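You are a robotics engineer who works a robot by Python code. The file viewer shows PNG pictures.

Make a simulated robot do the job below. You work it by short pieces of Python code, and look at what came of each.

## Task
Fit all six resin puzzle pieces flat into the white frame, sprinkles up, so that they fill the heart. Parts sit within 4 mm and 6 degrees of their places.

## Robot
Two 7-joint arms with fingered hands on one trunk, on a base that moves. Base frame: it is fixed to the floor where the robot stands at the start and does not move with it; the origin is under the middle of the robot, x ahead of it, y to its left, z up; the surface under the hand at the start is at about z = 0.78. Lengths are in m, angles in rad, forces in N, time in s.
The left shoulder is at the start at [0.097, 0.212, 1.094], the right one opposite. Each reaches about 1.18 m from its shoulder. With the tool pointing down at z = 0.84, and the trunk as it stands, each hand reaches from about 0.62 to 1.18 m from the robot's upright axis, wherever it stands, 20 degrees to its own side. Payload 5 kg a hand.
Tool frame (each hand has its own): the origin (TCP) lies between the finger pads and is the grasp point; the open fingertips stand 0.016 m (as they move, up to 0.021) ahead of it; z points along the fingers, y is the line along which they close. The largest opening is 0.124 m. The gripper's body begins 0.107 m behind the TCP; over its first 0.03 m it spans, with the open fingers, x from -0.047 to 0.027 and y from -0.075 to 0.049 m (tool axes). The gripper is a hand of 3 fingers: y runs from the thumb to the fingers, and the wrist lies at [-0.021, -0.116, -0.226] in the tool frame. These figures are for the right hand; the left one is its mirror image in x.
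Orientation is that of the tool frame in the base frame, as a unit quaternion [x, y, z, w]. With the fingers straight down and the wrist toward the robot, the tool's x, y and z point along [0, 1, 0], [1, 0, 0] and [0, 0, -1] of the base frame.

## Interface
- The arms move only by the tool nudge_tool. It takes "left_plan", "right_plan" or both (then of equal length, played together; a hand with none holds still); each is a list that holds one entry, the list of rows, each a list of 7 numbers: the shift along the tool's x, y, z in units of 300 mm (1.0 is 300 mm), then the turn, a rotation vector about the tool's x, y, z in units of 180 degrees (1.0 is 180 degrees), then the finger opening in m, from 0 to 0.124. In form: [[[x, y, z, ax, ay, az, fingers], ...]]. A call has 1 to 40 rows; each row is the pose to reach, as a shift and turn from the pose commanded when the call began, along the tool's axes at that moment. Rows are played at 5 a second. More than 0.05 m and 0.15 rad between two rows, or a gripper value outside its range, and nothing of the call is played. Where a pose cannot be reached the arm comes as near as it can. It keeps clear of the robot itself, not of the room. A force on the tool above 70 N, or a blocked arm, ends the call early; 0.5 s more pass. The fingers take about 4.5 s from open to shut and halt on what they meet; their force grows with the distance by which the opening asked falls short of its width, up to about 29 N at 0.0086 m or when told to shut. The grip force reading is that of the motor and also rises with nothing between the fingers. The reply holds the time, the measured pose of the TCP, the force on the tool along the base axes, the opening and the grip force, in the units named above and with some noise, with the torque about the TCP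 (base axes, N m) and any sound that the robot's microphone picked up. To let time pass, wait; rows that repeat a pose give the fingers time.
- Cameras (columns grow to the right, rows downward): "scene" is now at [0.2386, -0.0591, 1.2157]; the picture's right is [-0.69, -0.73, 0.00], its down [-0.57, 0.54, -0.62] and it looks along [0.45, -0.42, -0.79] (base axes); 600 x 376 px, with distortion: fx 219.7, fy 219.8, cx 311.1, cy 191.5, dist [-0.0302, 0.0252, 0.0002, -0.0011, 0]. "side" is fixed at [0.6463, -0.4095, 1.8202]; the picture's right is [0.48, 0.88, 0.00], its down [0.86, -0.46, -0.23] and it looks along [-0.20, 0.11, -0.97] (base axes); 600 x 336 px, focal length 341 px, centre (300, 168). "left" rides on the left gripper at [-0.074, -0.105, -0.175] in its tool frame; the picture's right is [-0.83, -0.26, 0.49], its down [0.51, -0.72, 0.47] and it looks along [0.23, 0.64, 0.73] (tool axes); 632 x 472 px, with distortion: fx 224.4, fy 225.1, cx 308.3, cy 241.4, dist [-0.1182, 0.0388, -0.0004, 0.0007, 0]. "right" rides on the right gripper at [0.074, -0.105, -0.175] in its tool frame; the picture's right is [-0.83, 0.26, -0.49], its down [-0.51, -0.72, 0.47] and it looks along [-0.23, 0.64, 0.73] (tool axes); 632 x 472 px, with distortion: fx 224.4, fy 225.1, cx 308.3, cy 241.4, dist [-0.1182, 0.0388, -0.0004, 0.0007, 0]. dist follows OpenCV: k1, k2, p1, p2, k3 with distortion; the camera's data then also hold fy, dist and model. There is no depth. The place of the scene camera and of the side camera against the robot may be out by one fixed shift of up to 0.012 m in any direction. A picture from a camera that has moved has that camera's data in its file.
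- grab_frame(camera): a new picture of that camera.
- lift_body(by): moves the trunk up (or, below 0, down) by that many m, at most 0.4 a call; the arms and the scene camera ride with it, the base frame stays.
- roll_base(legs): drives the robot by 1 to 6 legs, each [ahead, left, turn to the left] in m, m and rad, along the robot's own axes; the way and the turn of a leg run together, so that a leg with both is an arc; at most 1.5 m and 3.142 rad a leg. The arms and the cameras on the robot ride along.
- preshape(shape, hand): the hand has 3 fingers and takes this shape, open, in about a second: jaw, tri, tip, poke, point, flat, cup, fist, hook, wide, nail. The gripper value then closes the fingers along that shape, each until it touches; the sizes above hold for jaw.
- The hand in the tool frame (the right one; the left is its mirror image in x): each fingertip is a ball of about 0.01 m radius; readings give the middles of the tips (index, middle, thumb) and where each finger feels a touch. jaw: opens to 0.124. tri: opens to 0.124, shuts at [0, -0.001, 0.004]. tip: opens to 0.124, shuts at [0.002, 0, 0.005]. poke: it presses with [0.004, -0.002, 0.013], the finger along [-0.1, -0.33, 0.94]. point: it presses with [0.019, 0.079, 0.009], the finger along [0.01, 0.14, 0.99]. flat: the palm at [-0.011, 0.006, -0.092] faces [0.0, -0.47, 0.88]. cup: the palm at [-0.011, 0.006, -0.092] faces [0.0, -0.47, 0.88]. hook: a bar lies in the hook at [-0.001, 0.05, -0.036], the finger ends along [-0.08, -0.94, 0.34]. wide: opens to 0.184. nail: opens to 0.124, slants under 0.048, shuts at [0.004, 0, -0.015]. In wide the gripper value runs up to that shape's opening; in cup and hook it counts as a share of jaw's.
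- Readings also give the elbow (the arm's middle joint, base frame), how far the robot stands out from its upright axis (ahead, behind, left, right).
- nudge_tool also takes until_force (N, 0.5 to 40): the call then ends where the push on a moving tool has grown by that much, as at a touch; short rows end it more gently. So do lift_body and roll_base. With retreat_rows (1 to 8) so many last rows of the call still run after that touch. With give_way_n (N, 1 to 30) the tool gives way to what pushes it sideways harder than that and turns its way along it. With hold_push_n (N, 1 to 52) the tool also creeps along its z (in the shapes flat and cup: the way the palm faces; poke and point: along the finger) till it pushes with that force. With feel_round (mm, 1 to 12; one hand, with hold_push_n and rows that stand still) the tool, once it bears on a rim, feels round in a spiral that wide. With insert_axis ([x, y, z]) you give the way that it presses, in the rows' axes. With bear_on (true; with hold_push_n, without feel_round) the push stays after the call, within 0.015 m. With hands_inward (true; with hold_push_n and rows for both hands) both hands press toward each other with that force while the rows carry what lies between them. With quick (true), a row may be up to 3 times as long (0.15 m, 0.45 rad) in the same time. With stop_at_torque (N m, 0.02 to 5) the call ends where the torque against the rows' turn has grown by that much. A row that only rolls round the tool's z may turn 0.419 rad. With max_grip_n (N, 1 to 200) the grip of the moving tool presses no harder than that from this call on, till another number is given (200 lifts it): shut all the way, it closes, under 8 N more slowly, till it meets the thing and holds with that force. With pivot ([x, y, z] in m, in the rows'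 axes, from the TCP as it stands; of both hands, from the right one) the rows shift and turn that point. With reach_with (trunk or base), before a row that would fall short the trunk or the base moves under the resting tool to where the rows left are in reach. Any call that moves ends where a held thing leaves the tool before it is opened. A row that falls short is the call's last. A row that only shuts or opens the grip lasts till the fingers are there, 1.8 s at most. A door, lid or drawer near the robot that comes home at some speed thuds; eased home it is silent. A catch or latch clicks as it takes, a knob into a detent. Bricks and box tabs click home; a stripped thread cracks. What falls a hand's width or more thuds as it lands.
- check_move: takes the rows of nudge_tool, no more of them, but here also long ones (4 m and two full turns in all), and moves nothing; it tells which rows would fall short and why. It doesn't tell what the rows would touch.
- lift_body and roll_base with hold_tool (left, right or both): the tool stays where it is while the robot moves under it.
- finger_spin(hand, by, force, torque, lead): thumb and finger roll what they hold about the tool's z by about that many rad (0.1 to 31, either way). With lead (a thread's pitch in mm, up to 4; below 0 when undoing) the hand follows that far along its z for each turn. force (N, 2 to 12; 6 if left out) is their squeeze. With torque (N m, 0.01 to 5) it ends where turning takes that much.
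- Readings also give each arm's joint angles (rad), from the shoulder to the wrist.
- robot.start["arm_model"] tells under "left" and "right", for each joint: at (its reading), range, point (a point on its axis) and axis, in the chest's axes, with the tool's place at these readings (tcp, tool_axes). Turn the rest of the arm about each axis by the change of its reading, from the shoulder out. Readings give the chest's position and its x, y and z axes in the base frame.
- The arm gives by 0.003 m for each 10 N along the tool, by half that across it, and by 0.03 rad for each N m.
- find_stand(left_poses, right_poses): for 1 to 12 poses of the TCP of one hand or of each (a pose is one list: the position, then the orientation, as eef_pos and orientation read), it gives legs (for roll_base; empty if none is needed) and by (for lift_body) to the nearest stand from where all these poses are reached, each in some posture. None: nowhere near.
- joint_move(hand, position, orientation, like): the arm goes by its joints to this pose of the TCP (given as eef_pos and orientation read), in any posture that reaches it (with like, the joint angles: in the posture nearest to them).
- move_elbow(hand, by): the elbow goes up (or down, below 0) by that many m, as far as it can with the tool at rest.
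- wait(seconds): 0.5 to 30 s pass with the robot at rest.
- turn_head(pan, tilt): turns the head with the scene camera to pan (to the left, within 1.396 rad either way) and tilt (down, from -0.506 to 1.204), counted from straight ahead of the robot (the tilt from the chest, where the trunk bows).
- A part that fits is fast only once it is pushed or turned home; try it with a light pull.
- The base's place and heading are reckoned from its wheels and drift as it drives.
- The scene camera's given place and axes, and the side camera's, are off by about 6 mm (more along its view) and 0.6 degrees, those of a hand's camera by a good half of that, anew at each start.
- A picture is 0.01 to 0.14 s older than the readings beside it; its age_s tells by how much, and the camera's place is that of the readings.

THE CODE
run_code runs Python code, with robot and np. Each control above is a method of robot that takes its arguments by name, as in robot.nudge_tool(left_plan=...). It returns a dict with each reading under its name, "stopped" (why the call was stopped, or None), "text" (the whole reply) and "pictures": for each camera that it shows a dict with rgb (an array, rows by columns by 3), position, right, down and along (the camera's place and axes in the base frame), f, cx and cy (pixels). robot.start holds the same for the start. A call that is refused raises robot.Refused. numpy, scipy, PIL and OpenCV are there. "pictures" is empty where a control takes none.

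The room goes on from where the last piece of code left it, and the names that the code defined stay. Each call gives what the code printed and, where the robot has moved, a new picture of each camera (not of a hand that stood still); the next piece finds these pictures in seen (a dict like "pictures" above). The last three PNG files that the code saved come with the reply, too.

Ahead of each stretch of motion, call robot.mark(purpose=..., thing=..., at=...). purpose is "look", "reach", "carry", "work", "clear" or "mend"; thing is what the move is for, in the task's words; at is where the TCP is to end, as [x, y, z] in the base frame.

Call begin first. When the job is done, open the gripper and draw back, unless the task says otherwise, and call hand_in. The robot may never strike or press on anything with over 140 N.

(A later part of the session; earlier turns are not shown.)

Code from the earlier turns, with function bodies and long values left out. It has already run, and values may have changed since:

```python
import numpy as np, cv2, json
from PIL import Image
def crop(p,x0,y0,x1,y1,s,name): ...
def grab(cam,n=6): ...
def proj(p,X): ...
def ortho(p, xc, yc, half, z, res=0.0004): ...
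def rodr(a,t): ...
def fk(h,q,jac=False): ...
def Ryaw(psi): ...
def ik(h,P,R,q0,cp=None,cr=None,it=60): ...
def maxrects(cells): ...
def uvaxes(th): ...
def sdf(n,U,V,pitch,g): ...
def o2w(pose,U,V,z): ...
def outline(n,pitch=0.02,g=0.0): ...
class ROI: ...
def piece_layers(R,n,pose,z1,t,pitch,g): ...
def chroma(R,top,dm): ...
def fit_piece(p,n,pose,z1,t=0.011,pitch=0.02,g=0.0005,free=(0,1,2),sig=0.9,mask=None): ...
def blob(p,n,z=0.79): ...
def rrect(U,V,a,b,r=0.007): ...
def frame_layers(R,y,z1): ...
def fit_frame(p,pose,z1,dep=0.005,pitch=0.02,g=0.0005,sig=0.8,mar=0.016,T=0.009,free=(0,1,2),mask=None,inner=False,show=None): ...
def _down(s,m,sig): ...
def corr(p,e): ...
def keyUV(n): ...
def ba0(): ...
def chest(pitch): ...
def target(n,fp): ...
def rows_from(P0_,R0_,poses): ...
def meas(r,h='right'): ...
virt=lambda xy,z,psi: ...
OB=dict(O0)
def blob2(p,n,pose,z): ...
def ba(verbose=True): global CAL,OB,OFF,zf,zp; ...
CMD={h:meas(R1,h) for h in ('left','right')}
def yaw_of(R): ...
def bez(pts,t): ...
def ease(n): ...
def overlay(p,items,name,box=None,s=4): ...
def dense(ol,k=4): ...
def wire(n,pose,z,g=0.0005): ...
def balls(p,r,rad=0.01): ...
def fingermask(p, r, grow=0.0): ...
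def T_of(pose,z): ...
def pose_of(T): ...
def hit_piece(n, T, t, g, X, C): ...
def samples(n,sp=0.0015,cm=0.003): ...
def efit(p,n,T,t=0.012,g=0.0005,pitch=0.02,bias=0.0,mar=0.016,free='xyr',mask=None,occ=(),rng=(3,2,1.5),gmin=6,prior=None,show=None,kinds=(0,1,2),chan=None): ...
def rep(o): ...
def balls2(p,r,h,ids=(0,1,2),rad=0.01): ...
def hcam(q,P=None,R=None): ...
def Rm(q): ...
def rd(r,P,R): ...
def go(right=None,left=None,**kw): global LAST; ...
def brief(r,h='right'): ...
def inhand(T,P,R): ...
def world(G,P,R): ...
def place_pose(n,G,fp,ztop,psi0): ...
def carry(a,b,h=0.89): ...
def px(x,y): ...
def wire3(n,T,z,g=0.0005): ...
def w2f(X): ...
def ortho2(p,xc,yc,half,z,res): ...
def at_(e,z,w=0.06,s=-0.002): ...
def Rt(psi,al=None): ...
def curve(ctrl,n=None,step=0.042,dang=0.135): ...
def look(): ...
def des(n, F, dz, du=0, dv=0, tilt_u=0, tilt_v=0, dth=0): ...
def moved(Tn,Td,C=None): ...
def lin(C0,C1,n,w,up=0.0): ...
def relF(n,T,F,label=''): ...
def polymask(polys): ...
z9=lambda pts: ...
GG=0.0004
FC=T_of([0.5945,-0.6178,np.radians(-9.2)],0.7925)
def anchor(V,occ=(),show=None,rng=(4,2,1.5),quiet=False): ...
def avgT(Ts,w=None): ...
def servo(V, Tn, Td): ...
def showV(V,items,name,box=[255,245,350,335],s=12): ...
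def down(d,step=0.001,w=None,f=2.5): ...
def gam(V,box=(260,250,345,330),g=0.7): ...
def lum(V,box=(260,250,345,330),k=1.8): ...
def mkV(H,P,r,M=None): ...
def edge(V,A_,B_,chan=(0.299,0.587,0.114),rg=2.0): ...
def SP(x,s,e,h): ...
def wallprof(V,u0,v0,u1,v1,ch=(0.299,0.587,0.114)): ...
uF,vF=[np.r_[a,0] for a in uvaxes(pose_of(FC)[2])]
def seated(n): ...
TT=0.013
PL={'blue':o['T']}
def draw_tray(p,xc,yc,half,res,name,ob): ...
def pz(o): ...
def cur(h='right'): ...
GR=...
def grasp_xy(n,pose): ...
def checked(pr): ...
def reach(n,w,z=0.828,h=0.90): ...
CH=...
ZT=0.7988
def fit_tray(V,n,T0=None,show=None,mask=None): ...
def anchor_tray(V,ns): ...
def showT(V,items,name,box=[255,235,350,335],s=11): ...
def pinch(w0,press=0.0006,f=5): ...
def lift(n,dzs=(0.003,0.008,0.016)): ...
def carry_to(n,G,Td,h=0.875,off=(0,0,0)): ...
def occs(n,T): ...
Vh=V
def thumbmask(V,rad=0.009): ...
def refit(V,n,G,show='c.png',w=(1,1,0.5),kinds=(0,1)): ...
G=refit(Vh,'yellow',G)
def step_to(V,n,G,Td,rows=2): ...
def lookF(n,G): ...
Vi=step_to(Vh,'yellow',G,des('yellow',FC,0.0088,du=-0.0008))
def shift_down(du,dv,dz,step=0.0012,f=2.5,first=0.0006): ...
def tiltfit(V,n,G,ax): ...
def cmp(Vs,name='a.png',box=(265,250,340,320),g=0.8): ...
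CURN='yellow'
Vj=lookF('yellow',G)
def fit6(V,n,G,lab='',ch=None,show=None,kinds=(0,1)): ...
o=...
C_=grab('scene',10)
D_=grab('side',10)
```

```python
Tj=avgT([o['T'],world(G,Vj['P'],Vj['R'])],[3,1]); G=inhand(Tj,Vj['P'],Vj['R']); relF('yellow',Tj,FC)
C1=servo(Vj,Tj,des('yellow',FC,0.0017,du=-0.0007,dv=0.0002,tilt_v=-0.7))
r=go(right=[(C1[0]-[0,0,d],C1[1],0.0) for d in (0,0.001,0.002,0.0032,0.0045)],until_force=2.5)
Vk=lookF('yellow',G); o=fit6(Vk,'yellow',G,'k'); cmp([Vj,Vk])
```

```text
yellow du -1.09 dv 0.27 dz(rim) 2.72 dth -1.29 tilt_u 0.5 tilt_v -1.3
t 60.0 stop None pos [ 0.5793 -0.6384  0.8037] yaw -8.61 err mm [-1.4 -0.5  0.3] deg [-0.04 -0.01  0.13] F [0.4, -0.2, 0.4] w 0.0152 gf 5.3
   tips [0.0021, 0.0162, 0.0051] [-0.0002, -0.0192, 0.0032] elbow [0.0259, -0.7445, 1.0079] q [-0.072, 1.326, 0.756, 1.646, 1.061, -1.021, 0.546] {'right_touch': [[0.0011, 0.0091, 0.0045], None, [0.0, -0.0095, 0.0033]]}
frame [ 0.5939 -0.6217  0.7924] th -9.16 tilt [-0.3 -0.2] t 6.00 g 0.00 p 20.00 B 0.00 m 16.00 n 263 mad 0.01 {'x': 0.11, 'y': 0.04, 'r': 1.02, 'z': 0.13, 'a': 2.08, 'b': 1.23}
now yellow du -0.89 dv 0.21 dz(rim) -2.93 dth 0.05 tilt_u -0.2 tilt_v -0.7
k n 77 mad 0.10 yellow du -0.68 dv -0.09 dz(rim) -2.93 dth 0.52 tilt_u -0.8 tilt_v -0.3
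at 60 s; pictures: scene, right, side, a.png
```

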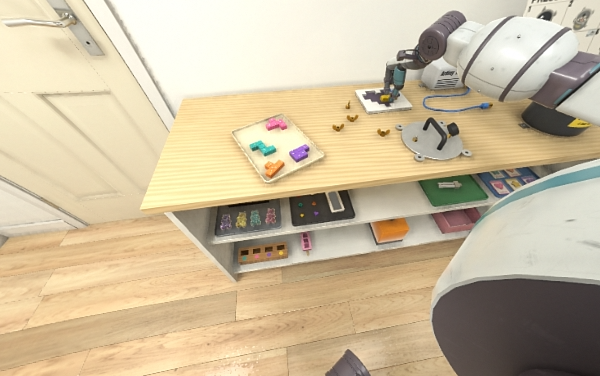

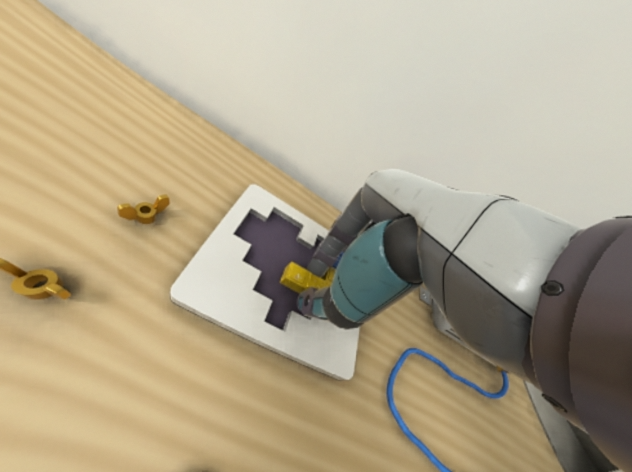

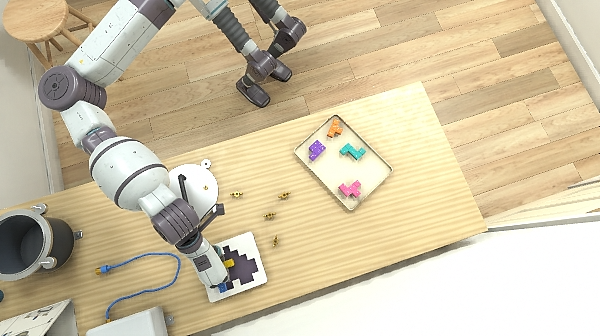

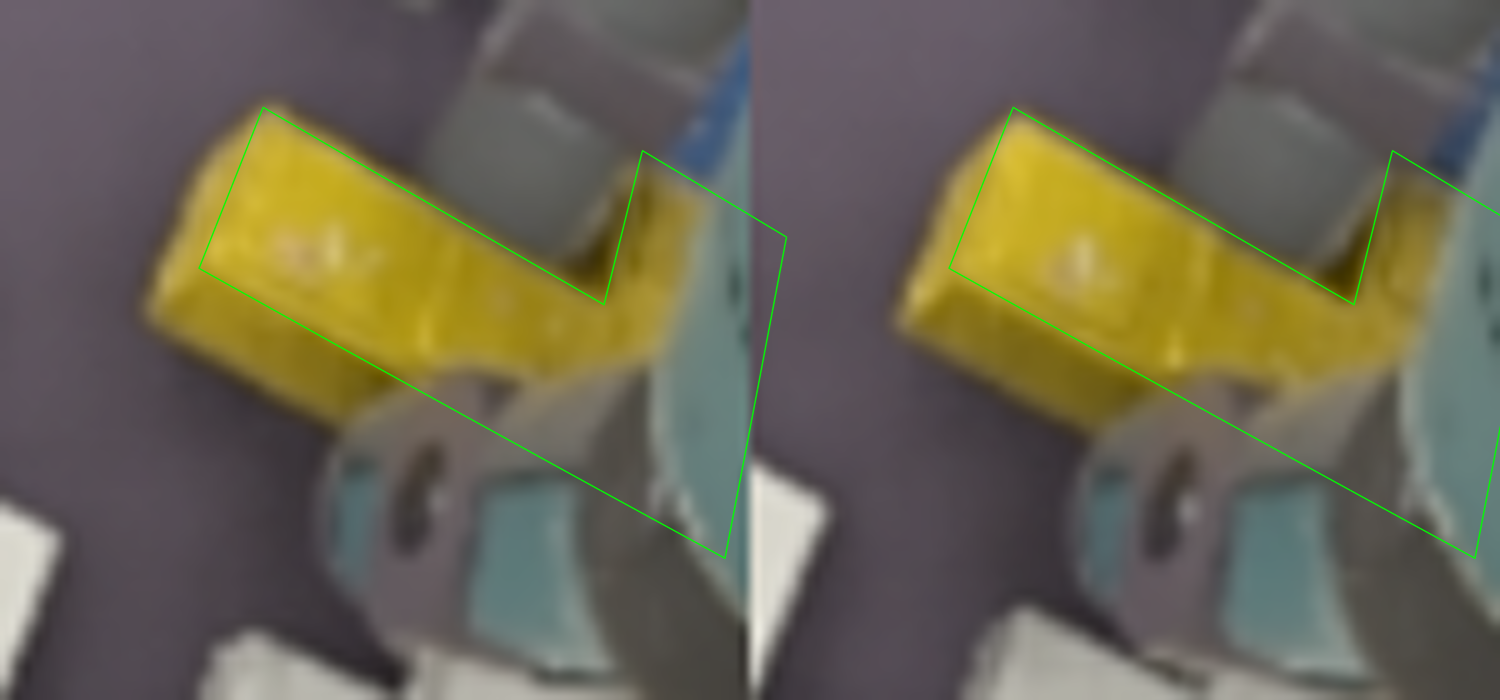

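```python
P,Rc=CMD['right']; P1=P+0.0014*uF-0.0002*vF-[0,0,0.0012]
r=go(right=[((P+P1)/2,Rc,0.0),(P1,Rc,0.0)],until_force=3)
P1=CMD['right'][0]
robot.mark(purpose="clear",thing="yellow puzzle piece",at=(P1+[0,0,0.025]).tolist())
r=go(right=[(P1,Rc,0.022),(P1+[0,0,0.002],Rc,0.022)])
def check_seated(V,n,show=None,kinds=(0,)):
    Ts=[]
    for ch in (CH[n],None):
        o=efit(V['p'],n,seated(n),t=TT,g=GG,free='xyr',mask=V['M'],gmin=4,chan=ch,kinds=kinds,show=show,rng=(3,2,1.5),prior={'x':0.004,'y':0.004,'r':0.1}); relF(n,o['T'],FC,'seated? n %d mad %.2f'%(o['n'],o['mad'])); Ts.append(o['T'])
    return avgT(Ts)
if not r['stopped'] and r['right_gripper_force']<1:
    r=go(right=[(P1+[0,0,d],Rc,0.022) for d in (0.008,0.018,0.03)])
V=look(); anchor(V,occs('yellow',seated('yellow')),rng=(6,4,2)); PL['yellow']=check_seated(V,'yellow'); showV(V,[(n,seated(n)) for n in PL],'a.png'); Vy9=V
```

```text
t 60.9 stop None pos [ 0.5802 -0.6382  0.8025] yaw -8.45 err mm [-0.1  1.   0.3] deg [-0.04 -0.01  0.29] F [0.4, 1.5, 1.0] w 0.0151 gf 5.3
   tips [0.0022, 0.0167, 0.0047] [-0.0002, -0.0192, 0.0032] elbow [0.0206, -0.7437, 1.0076] q [-0.072, 1.323, 0.756, 1.644, 1.063, -1.021, 0.543] {'right_touch': [[0.0026, 0.0091, 0.0048], None, [-0.0008, -0.0104, 0.004]]}
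t 62.6 stop None pos [ 0.5792 -0.6398  0.804 ] yaw -8.45 err mm [-1.1 -0.6 -0.2] deg [-0.04 -0.01  0.29] F [-0.5, -0.1, -0.3] w 0.0216 gf 0.1
   tips [0.0028, 0.0211, 0.005] [0.0006, -0.022, 0.0039] elbow [0.0215, -0.7428, 1.0063] q [-0.072, 1.323, 0.759, 1.644, 1.063, -1.025, 0.539] {}
t 63.6 stop None pos [ 0.5789 -0.6394  0.8336] yaw -8.45 err mm [-1.4 -0.2  1.4] deg [ 0.12 -0.02  0.3 ] F [-0.3, -0.9, 0.5] w 0.0215 gf 0.1
   tips [0.0028, 0.0211, 0.005] [0.0006, -0.022, 0.0039] elbow [0.0246, -0.7405, 1.0103] q [-0.052, 1.325, 0.801, 1.653, 1.077, -1.082, 0.522] {}
frame [ 0.5941 -0.6222  0.7918] th -9.14 tilt [-0.3 -0.1] t 6.00 g 0.00 p 20.00 B 0.00 m 16.00 n 287 mad 0.09 {'x': 0.11, 'y': 0.04, 'r': 1.03, 'z': 0.15, 'a': 2.41, 'b': 1.42}
seated? n 49 mad 0.09 yellow du -4.46 dv 0.22 dz(rim) -6.00 dth 1.14 tilt_u -0.0 tilt_v -0.0
seated? n 53 mad 0.10 yellow du -0.11 dv 0.29 dz(rim) -6.00 dth 0.61 tilt_u -0.0 tilt_v -0.0
at 64 s; pictures: scene, right, side, a.png
```

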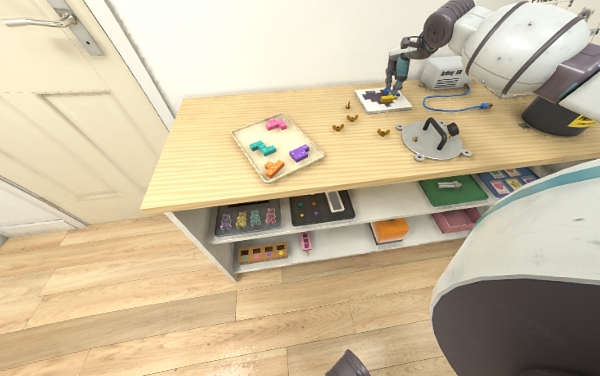

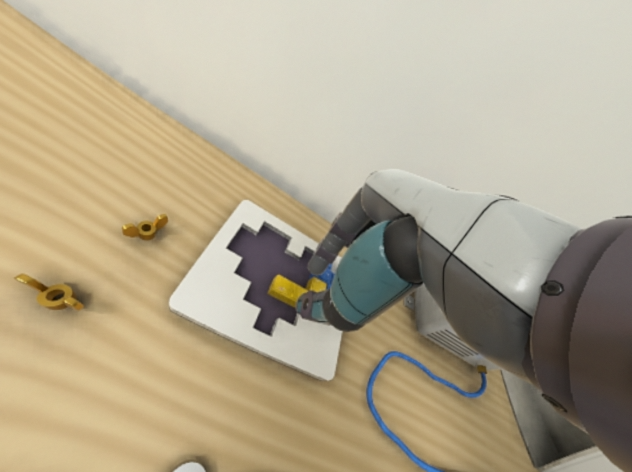

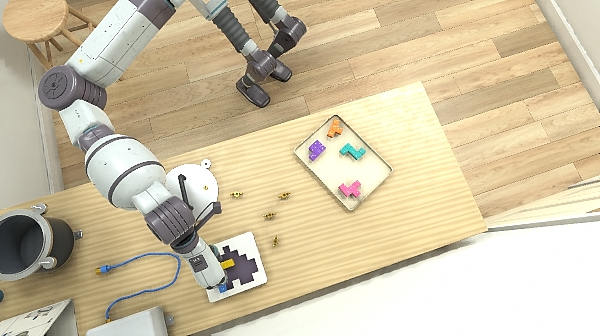

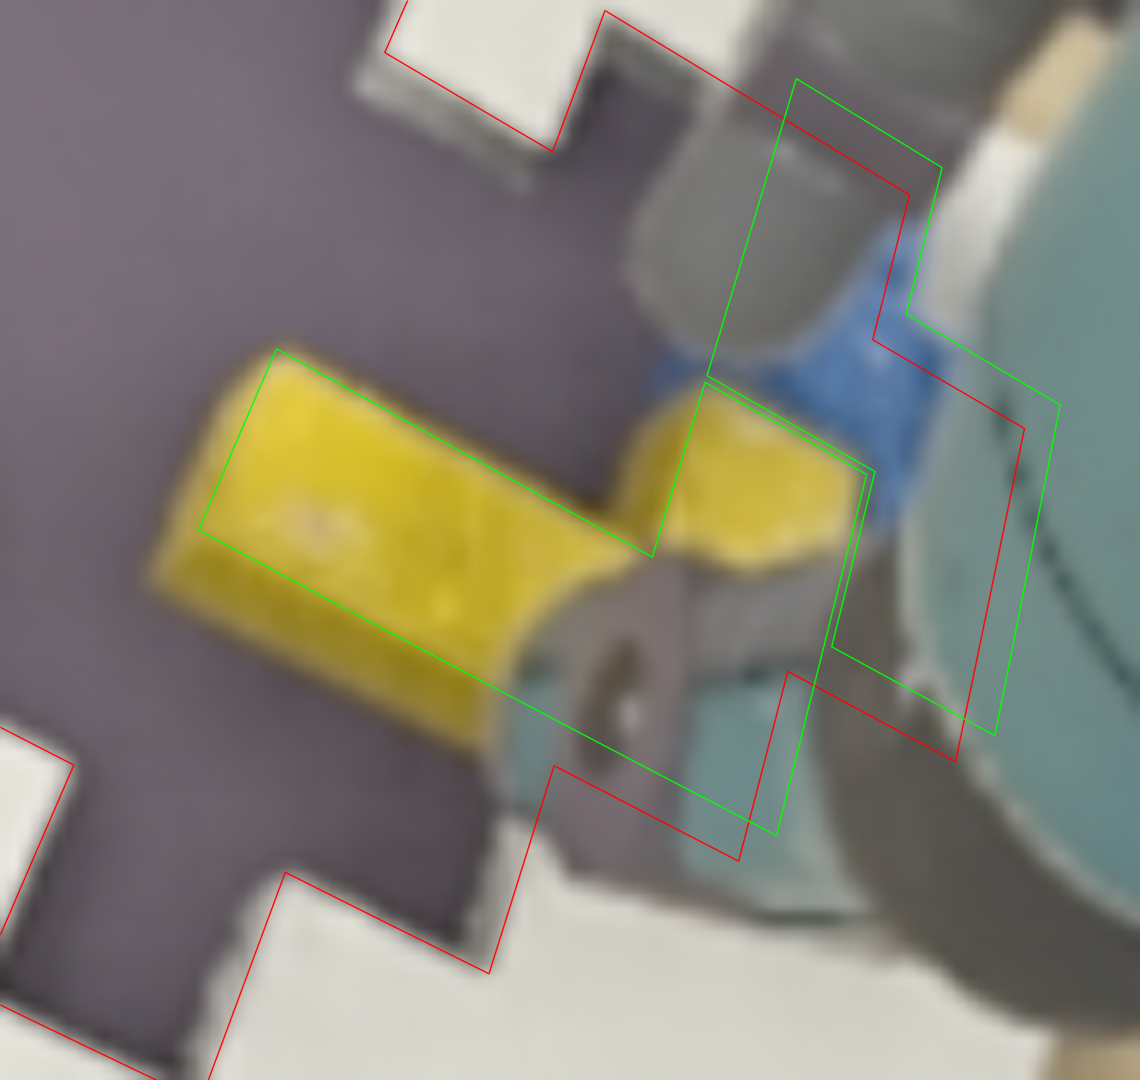

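```python
def check_seated(V,n,show=None,kinds=(0,),mask=None):
    o=efit(V['p'],n,seated(n),t=TT,g=GG,free='xyr',mask=V['M'] if mask is None else mask,gmin=4,kinds=kinds,show=show,rng=(3,2,1.5),prior={'x':0.004,'y':0.004,'r':0.1}); relF(n,o['T'],FC,'seated? n %d mad %.2f'%(o['n'],o['mad'])); return o['T']
PL['yellow']=check_seated(Vy9,'yellow')
r=reach('orange',0.041,h=0.89)
V=look(); o=fit_tray(V,'orange',show='a.png'); Vo0=V
```

```text
seated? n 53 mad 0.10 yellow du -0.11 dv 0.29 dz(rim) -6.00 dth 0.61 tilt_u -0.0 tilt_v -0.0
t 67.2 stop None pos [ 0.383  -0.1403  0.8289] yaw 37.02 err mm [-0.1 -0.3  0.9] deg [-0.04 -0.12 -0.08] F [0.1, -0.1, 0.1] w 0.0422 gf 0.0
   tips [0.0011, 0.0297, 0.0049] [-0.0001, -0.031, 0.0033] elbow [0.1964, -0.6358, 1.1871] q [-0.276, 1.916, 0.703, 2.327, 0.967, -0.841, 1.075] {}
orange [ 0.3769 -0.1452  0.7988] th 35.71 tilt [0. 0.] t 13.00 g 0.40 p 20.00 B 0.00 m 16.00 n 80 mad 0.32 {'x': 0.22, 'y': 0.16, 'r': 9.8}
orange [ 0.3775 -0.1455  0.7988] th 36.20 tilt [0. 0.] t 13.00 g 0.40 p 20.00 B 0.00 m 16.00 n 60 mad 0.10 {'x': 0.32, 'y': 0.28, 'r': 11.35}
at 67 s; pictures: scene, right, side, a.png
```

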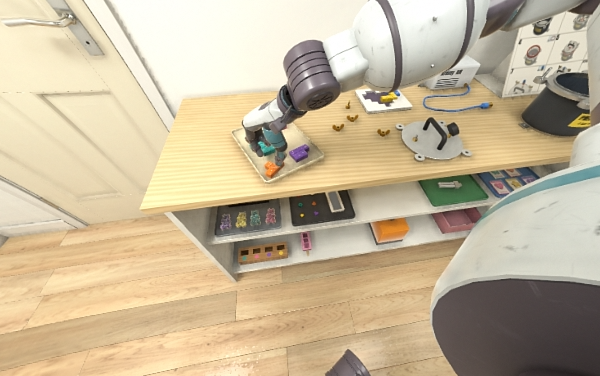

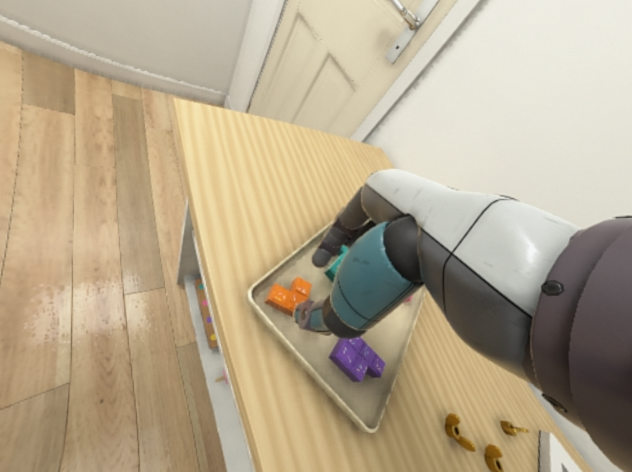

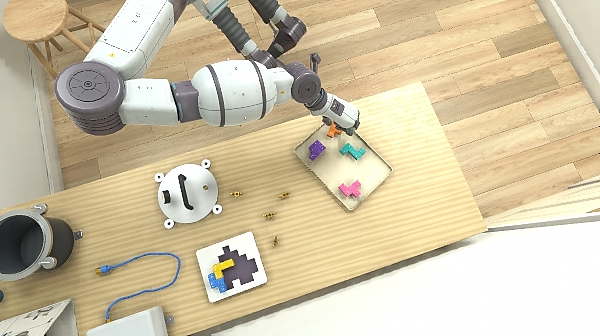

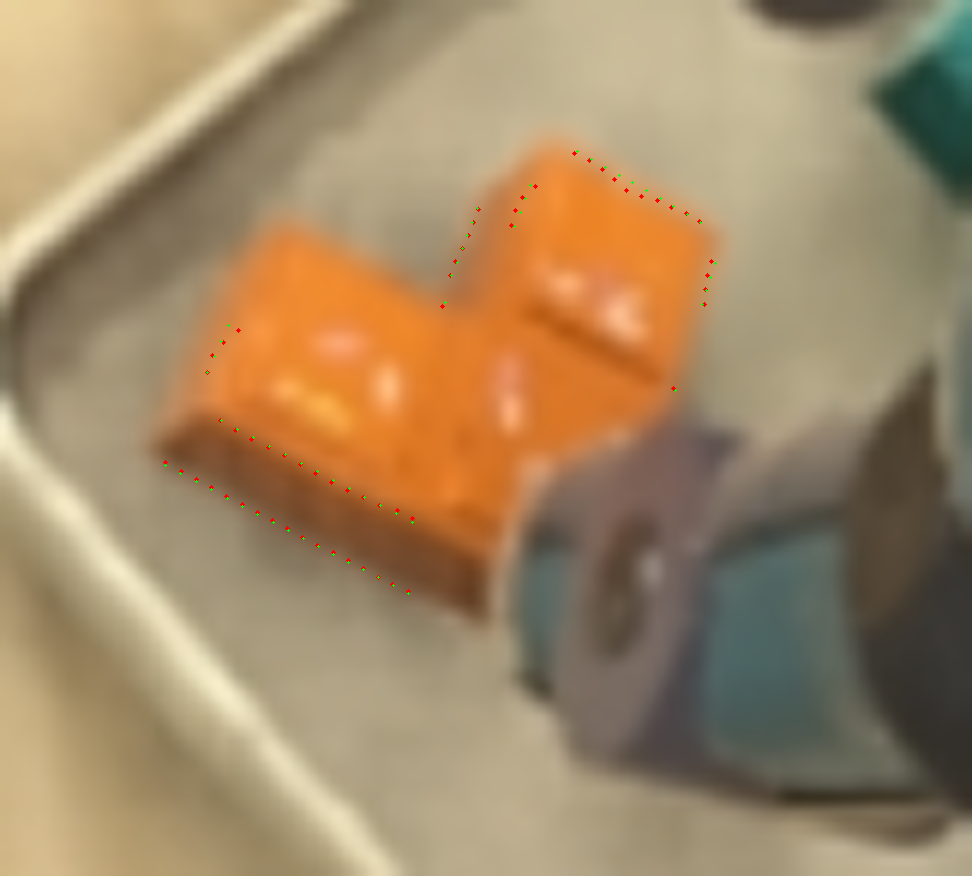

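```python
d=anchor_tray(Vo0,['orange','purple']); o=fit_tray(Vo0,'orange')
OB['orange'][2]=np.radians(36.4)
xy,psi=grasp_xy('orange',[*o['T'][0][:2],OB['orange'][2]]); Rc=Rt(psi); xy=xy-d[:2]+0.0005*Rc[:2,1]
r=go(right=[(np.r_[xy,z-d[2]],Rc,0.041) for z in (0.821,0.812,0.808)])
V=look(); d=anchor_tray(V,['orange','purple']); o=fit_tray(V,'orange'); Vo1=V
xy2,_=grasp_xy('orange',[*o['T'][0][:2],OB['orange'][2]]); e=V['R'].T@(np.r_[xy2,V['P'][2]]-V['P']); print('grasp centre in tool',e*1e3,V['P'])
p=V['p']; xc,yc,half,res=0.375,-0.15,0.05,0.0001
im=ortho(p,xc,yc,half,ZT-0.0033,res); f=lambda X:np.c_[(yc+half-X[:,1])/res,(xc+half-X[:,0])/res].astype(np.int32)
cv2.polylines(im,[f(wire3('orange',o['T'],0,GG))],True,(0,255,0),1)
q=np.array([[0,0],[6,2.5],[8.2,8.2],[5.5,19.5],[-5.5,19.5],[-8.2,8.2],[-6,2.5]])/1000; q[:,1]=-(q[:,1]+0.0216); q[:,0]-=0.001
cv2.polylines(im,[f(V['P']+np.c_[q,q[:,0]*0]@V['R'].T)],True,(255,0,0),1); Image.fromarray(im).save('a.png')
```

```text
orange [-2.2 -2.2] th 35.7 n 80 mad 0.32
purple [-2.3 -1.5] th 16.2 n 111 mad 0.19
hand offset [1.2 2.1 1.5] readings [0.7 0.1 1.4]
orange [ 0.3793 -0.1432  0.7988] th 36.29 tilt [0. 0.] t 13.00 g 0.40 p 20.00 B 0.00 m 16.00 n 79 mad 0.23 {'x': 0.21, 'y': 0.14, 'r': 9.22}
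orange [ 0.3796 -0.1433  0.7988] th 36.39 tilt [0. 0.] t 13.00 g 0.40 p 20.00 B 0.00 m 16.00 n 62 mad 0.06 {'x': 0.31, 'y': 0.28, 'r': 10.55}
t 68.1 stop None pos [ 0.3822 -0.1428  0.8073] yaw 36.61 err mm [-0.6 -0.6  0.8] deg [ 0.12 -0.07  0.21] F [0.2, 0.7, 0.5] w 0.0422 gf 0.0
   tips [0.0011, 0.0297, 0.0049] [-0.0001, -0.031, 0.0033] elbow [0.2005, -0.636, 1.1779] q [-0.318, 1.918, 0.691, 2.323, 0.899, -0.826, 1.122] {}
orange [-1.2 -2.3] th 36.4 n 75 mad 0.20
purple [-1.7 -1.4] th 16.0 n 100 mad 0.12
hand offset [0.2 2.2 1.5] readings [-0.1 -0.9  0.8]
orange [ 0.3792 -0.1432  0.7988] th 36.51 tilt [0. 0.] t 13.00 g 0.40 p 20.00 B 0.00 m 16.00 n 76 mad 0.19 {'x': 0.2, 'y': 0.12, 'r': 8.22}
orange [ 0.3796 -0.1432  0.7988] th 36.67 tilt [0. 0.] t 13.00 g 0.40 p 20.00 B 0.00 m 16.00 n 46 mad 0.11 {'x': 0.29, 'y': 0.24, 'r': 12.45}
grasp centre in tool [-0.59741578  0.3564152   0.00716511] [ 0.38299019 -0.14000931  0.80801573]
at 68 s; pictures: scene, right, side, a.png
```

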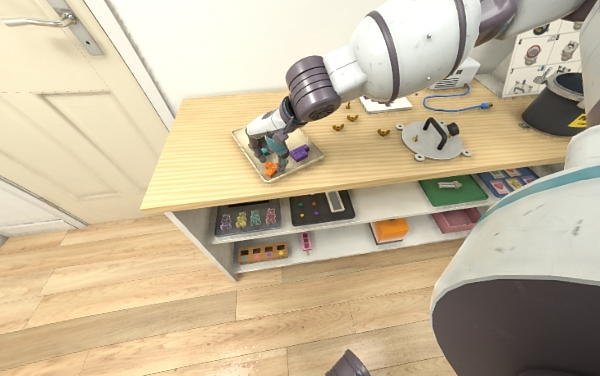

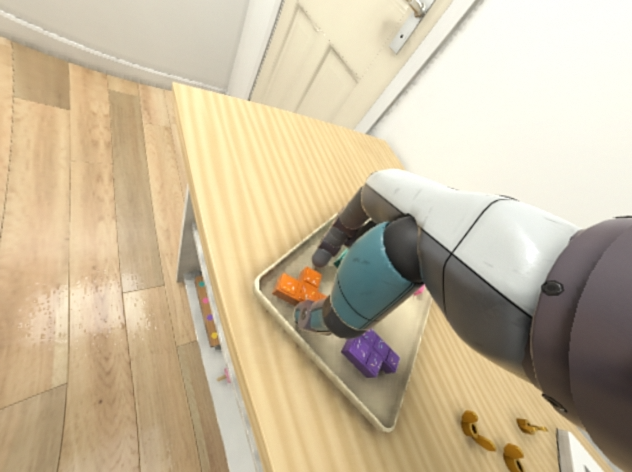

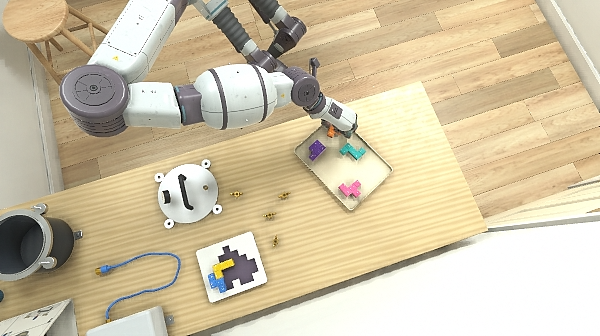

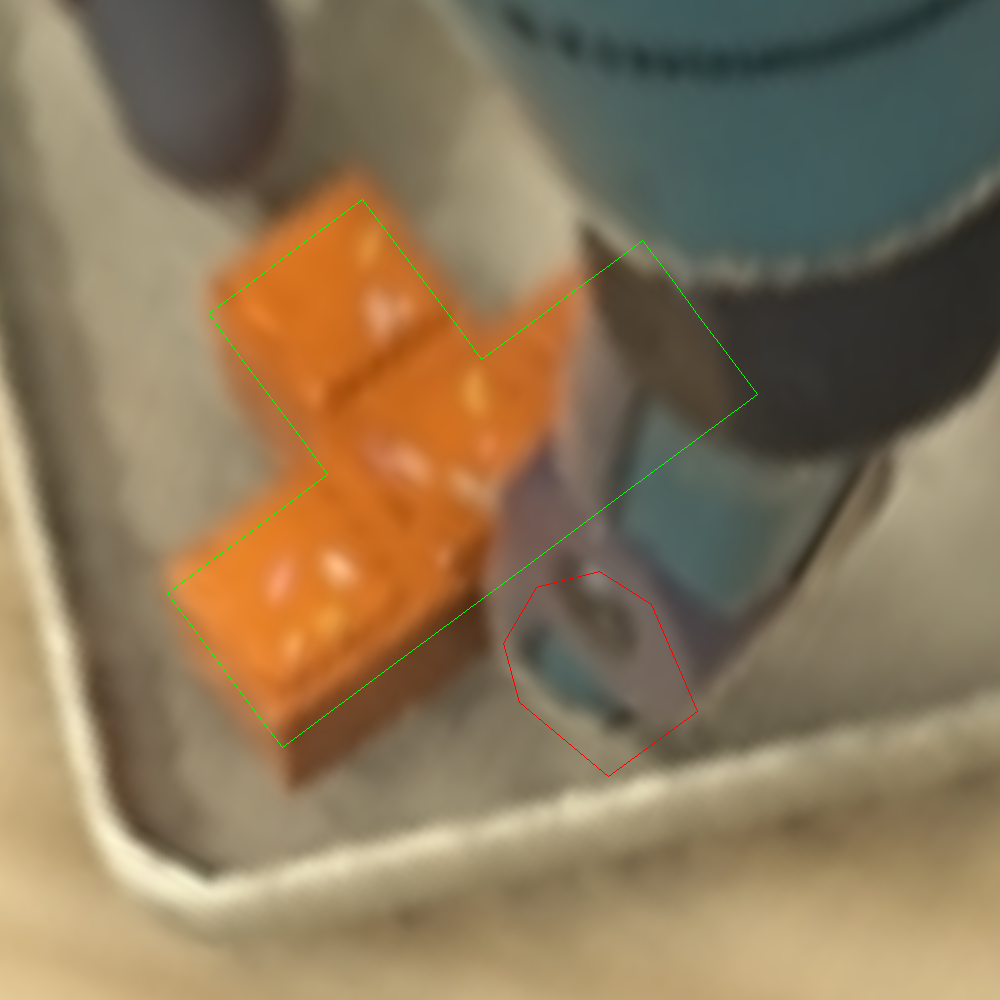

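```python
def to_floor(V,dxy_tool,w):
    P,Rc=CMD['right']; P=P+np.r_[(Rc@[*dxy_tool,0])[:2],0]; h=V['P'][2]-0.8008
    ds=[d for d in (0.001,h-0.0035,h-0.002) if 0<d]+list(np.arange(h-0.0012,h+0.004,0.0008)); ds=sorted(ds)
    return go(right=[(P-[0,0,d],Rc,w) for d in ds],until_force=2.5)
r=to_floor(Vo1,(-0.0006,0.0012),0.041)
V=look(); d=anchor_tray(V,['orange','purple']); print(V['P']); Vo2=V
```

```text
t 70.2 stop stopped in row 8 (right hand): the force on the tool changed by as much as was asked; the commanded pose now lies on the row's line, as far along as the tool got pos [ 0.3835 -0.1405  0.8012] yaw 36.61 err mm [-0.6  1.5  0. ] deg [ 0.12 -0.07  0.21] F [-0.1, -0.2, -0.1] w 0.0426 gf 0.1
   tips [0.0011, 0.0297, 0.0049] [0.0003, -0.0308, 0.0031] elbow [0.2028, -0.6361, 1.1817] q [-0.332, 1.925, 0.688, 2.318, 0.881, -0.817, 1.133] {'right_touch': [None, None, [0.0042, -0.0351, 0.0159]]}
orange [ 1.8 -1.1] th 38.0 n 72 mad 0.18
purple [-0.7 -2.1] th 16.2 n 105 mad 0.11
hand offset [-0.6  1.6  0. ] readings [-0.2  0.4  0.4]
[ 0.38353858 -0.14038634  0.80120706]
at 70 s; pictures: scene, right, side
```

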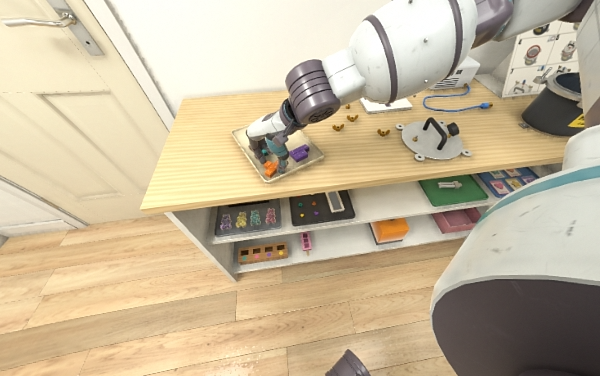

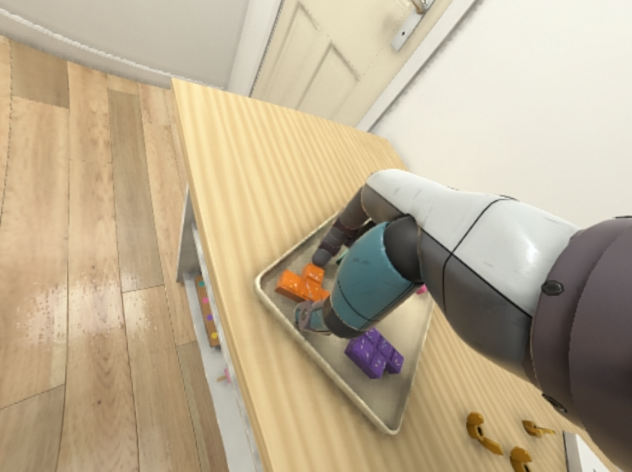

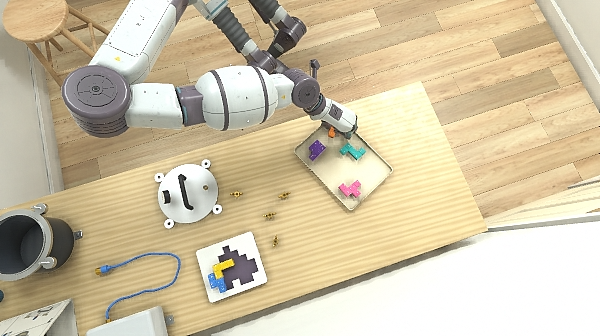

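```python
CURN='orange'
ok=pinch(0.041)
Va=look()
if ok: lift('orange')
Vb=look()
def fit_held(V,n,T0,show=None):
    M=thumbmask(V); Ts=[]
    for ch,rg in ((CH[n],(4,3,2)),(None,(1.5,1.2))):
        o=efit(V['p'],n,T0,t=TT,g=GG,free='xyr',mask=M,chan=ch,rng=rg,gmin=4,show=show); T0=o['T']; g=inhand(T0,V['P'],V['R']); Ts.append(g)
        print(n,'in hand',(g[0]*1e3).round(2),'yaw rel %.2f'%(np.degrees(pose_of(T0)[2])-yaw_of(V['R'])),'n',o['n'],'mad %.2f'%o['mad'])
    return avgT(Ts)
def first_G(V,n,ztool):
    c,da,w=GR[n]; th=np.radians(yaw_of(V['R'])-da); xy=V['P'][:2]-o2w([0,0,th],c[0],c[1],0)[:2]
    return fit_held(V,n,T_of([*xy,th],V['P'][2]-ztool))
Ga=first_G(Va,'orange',0.0015); G=fit_held(Vb,'orange',world(Ga,Vb['P'],Vb['R']),show='b.png'); cmp([Va,Vb],g=1)
```

```text
t 71.8 stop None pos [ 0.3832 -0.1405  0.801 ] yaw 36.61 err mm [-0.9  1.5  0.4] deg [0.07 0.08 0.21] F [-0.9, -0.2, 2.2] w 0.0375 gf 5.5
   tips [0.0009, 0.0276, 0.0051] [0.0003, -0.0279, 0.0027] elbow [0.2028, -0.6361, 1.1817] q [-0.332, 1.925, 0.688, 2.316, 0.883, -0.817, 1.133] {'left_mean force': [0.24, 0.38, 0.16], 'right_mean force': [-0.33, -0.07, 2.18], 'right_touch': [[0.0007, 0.0203, 0.0036], None, [0.0023, -0.0252, 0.0088]]}
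t 72.8 stop None pos [ 0.3835 -0.143   0.8174] yaw 36.61 err mm [-0.6 -1.   0.8] deg [ 0.22 -0.12  0.21] F [-0.6, -1.0, 0.2] w 0.0377 gf 5.1
   tips [0.0009, 0.0276, 0.0051] [0.0003, -0.0279, 0.0027] elbow [0.1955, -0.6372, 1.1829] q [-0.293, 1.918, 0.688, 2.323, 0.927, -0.831, 1.105] {'right_touch': [[0.0007, 0.0199, 0.0037], None, [0.0001, -0.0189, 0.0042]]}
orange in hand [ 0.42 -3.34  1.44] yaw rel 1.10 n 88 mad 0.12
orange in hand [ 0.5  -3.23  1.44] yaw rel 0.74 n 68 mad 0.09
orange in hand [ 0.1  -3.16  1.44] yaw rel 1.37 n 82 mad 0.17
orange in hand [ 0.06 -3.11  1.44] yaw rel 0.97 n 66 mad 0.10
at 73 s; pictures: scene, right, side, b.png, a.png
```

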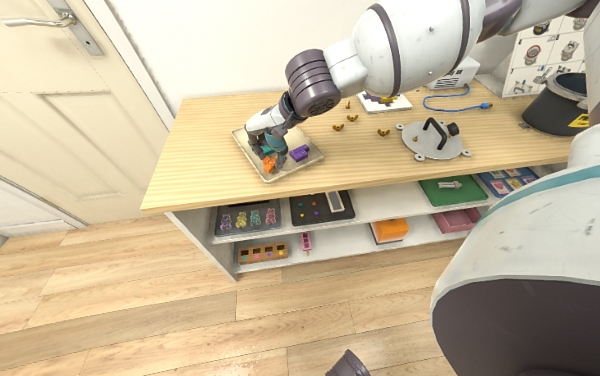

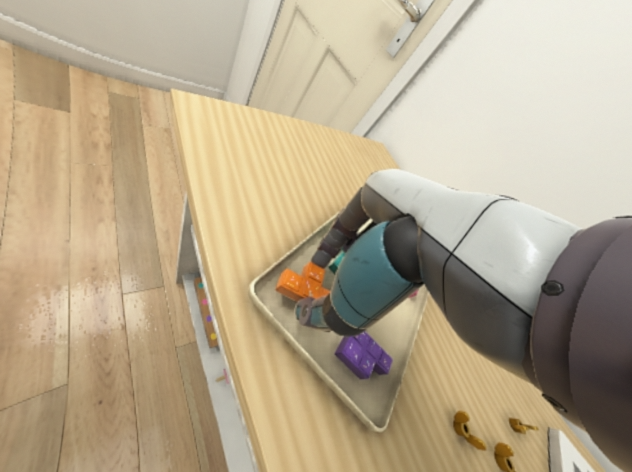

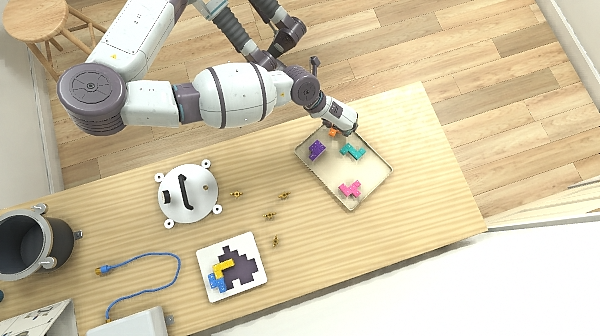

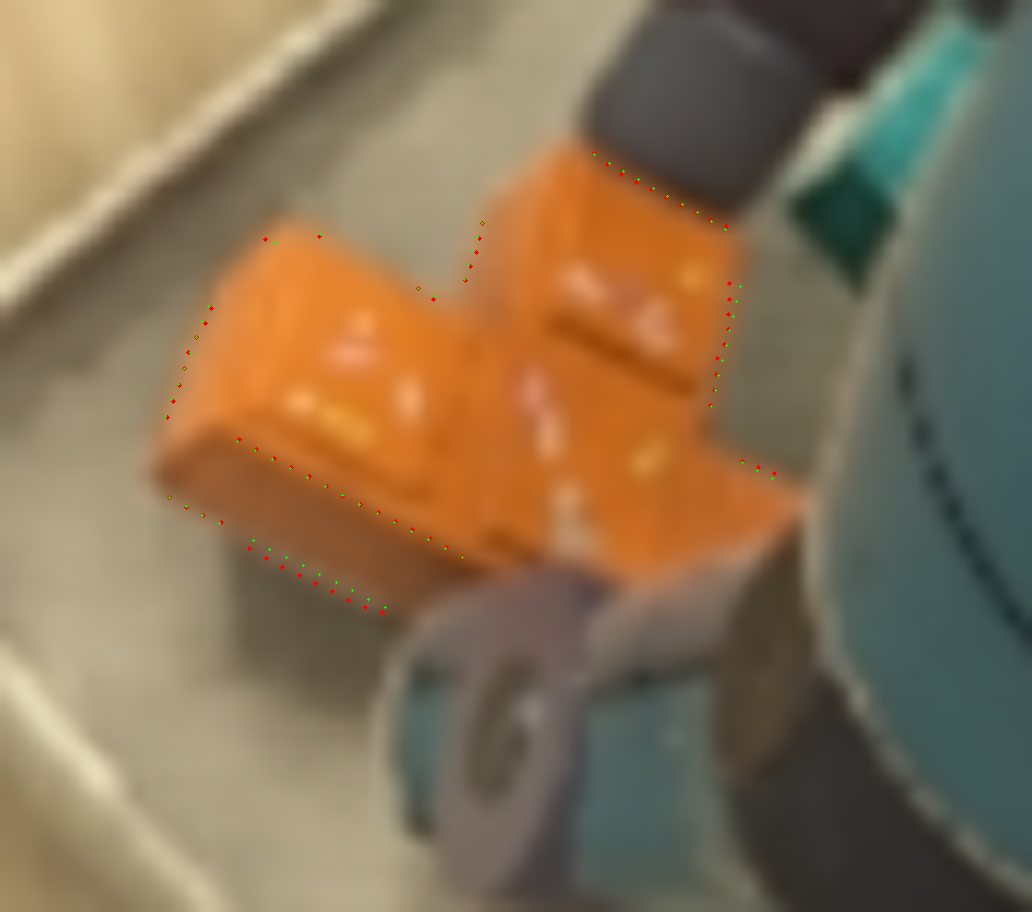

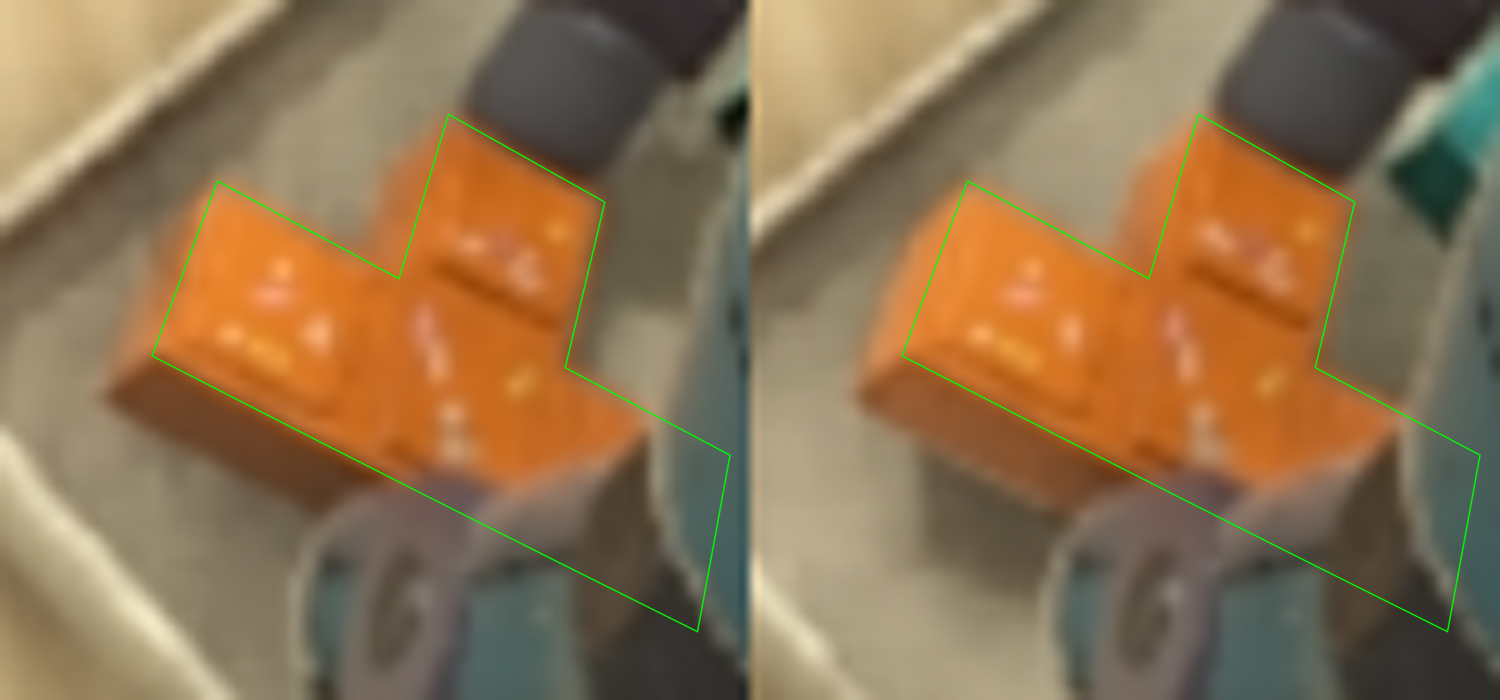

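```python
G=avgT([Ga,G])
r=carry_to('orange',G,des('orange',FC,0.014,du=0.0003,tilt_u=11.5),off=(0,0.0005,0))
Vh=lookF('orange',G); G0=G; G=refit(Vh,'orange',G,w=(1,1,2)); cmp([Vb,Vh])
for n in ('yellow',):
    o=efit(Vh['p'],n,PL[n],t=TT,g=GG,free='xyr',mask=Vh['M'],gmin=4,kinds=(0,),occ=[('orange',world(G,Vh['P'],Vh['R']))],rng=(2,1.5),show='b.png'); relF(n,o['T'],FC,'n %d mad %.2f'%(o['n'],o['mad']))
```

```text
to [ 0.623  -0.6323  0.8201 79.7343  0.     10.4265]
t 76.7 stop None pos [ 0.6215 -0.6326  0.8194] yaw 79.76 err mm [-1.5 -0.3 -0.7] deg [-0.05  0.1   0.  ] F [0.4, -0.3, -0.6] w 0.0377 gf 5.1
   tips [0.0009, 0.0276, 0.0051] [0.0003, -0.0279, 0.0027] elbow [0.2027, -0.6438, 1.1503] q [-0.463, 1.892, 0.674, 0.885, 2.445, -1.319, -1.585] {'right_touch': [[0.0007, 0.0193, 0.0041], None, [0.0005, -0.0192, 0.0039]]}
frame [ 0.5944 -0.6181  0.7935] th -9.24 tilt [ 0.1 -0.2] t 6.00 g 0.00 p 20.00 B 0.00 m 16.00 n 328 mad 0.09 {'x': 0.05, 'y': 0.04, 'r': 0.79, 'z': 0.14, 'a': 1.79, 'b': 3.06}
now orange du 0.41 dv 0.03 dz(rim) 13.17 dth 0.02 tilt_u 11.7 tilt_v -0.1
pred orange du 0.41 dv 0.03 dz(rim) 13.17 dth 0.02 tilt_u 11.7 tilt_v -0.1
fit n 78 mad 0.09 orange du 0.37 dv -0.02 dz(rim) 13.17 dth -0.19 tilt_u 11.7 tilt_v -0.1
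fit n 85 mad 0.16 orange du 0.30 dv 0.13 dz(rim) 13.17 dth 0.14 tilt_u 11.7 tilt_v -0.0
avg orange du 0.37 dv 0.04 dz(rim) 13.17 dth -0.00 tilt_u 11.7 tilt_v -0.1
n 38 mad 0.09 yellow du 0.23 dv 0.43 dz(rim) -6.00 dth 0.78 tilt_u -0.0 tilt_v -0.0
at 77 s; pictures: scene, right, side, c.png, a.png, b.png
```

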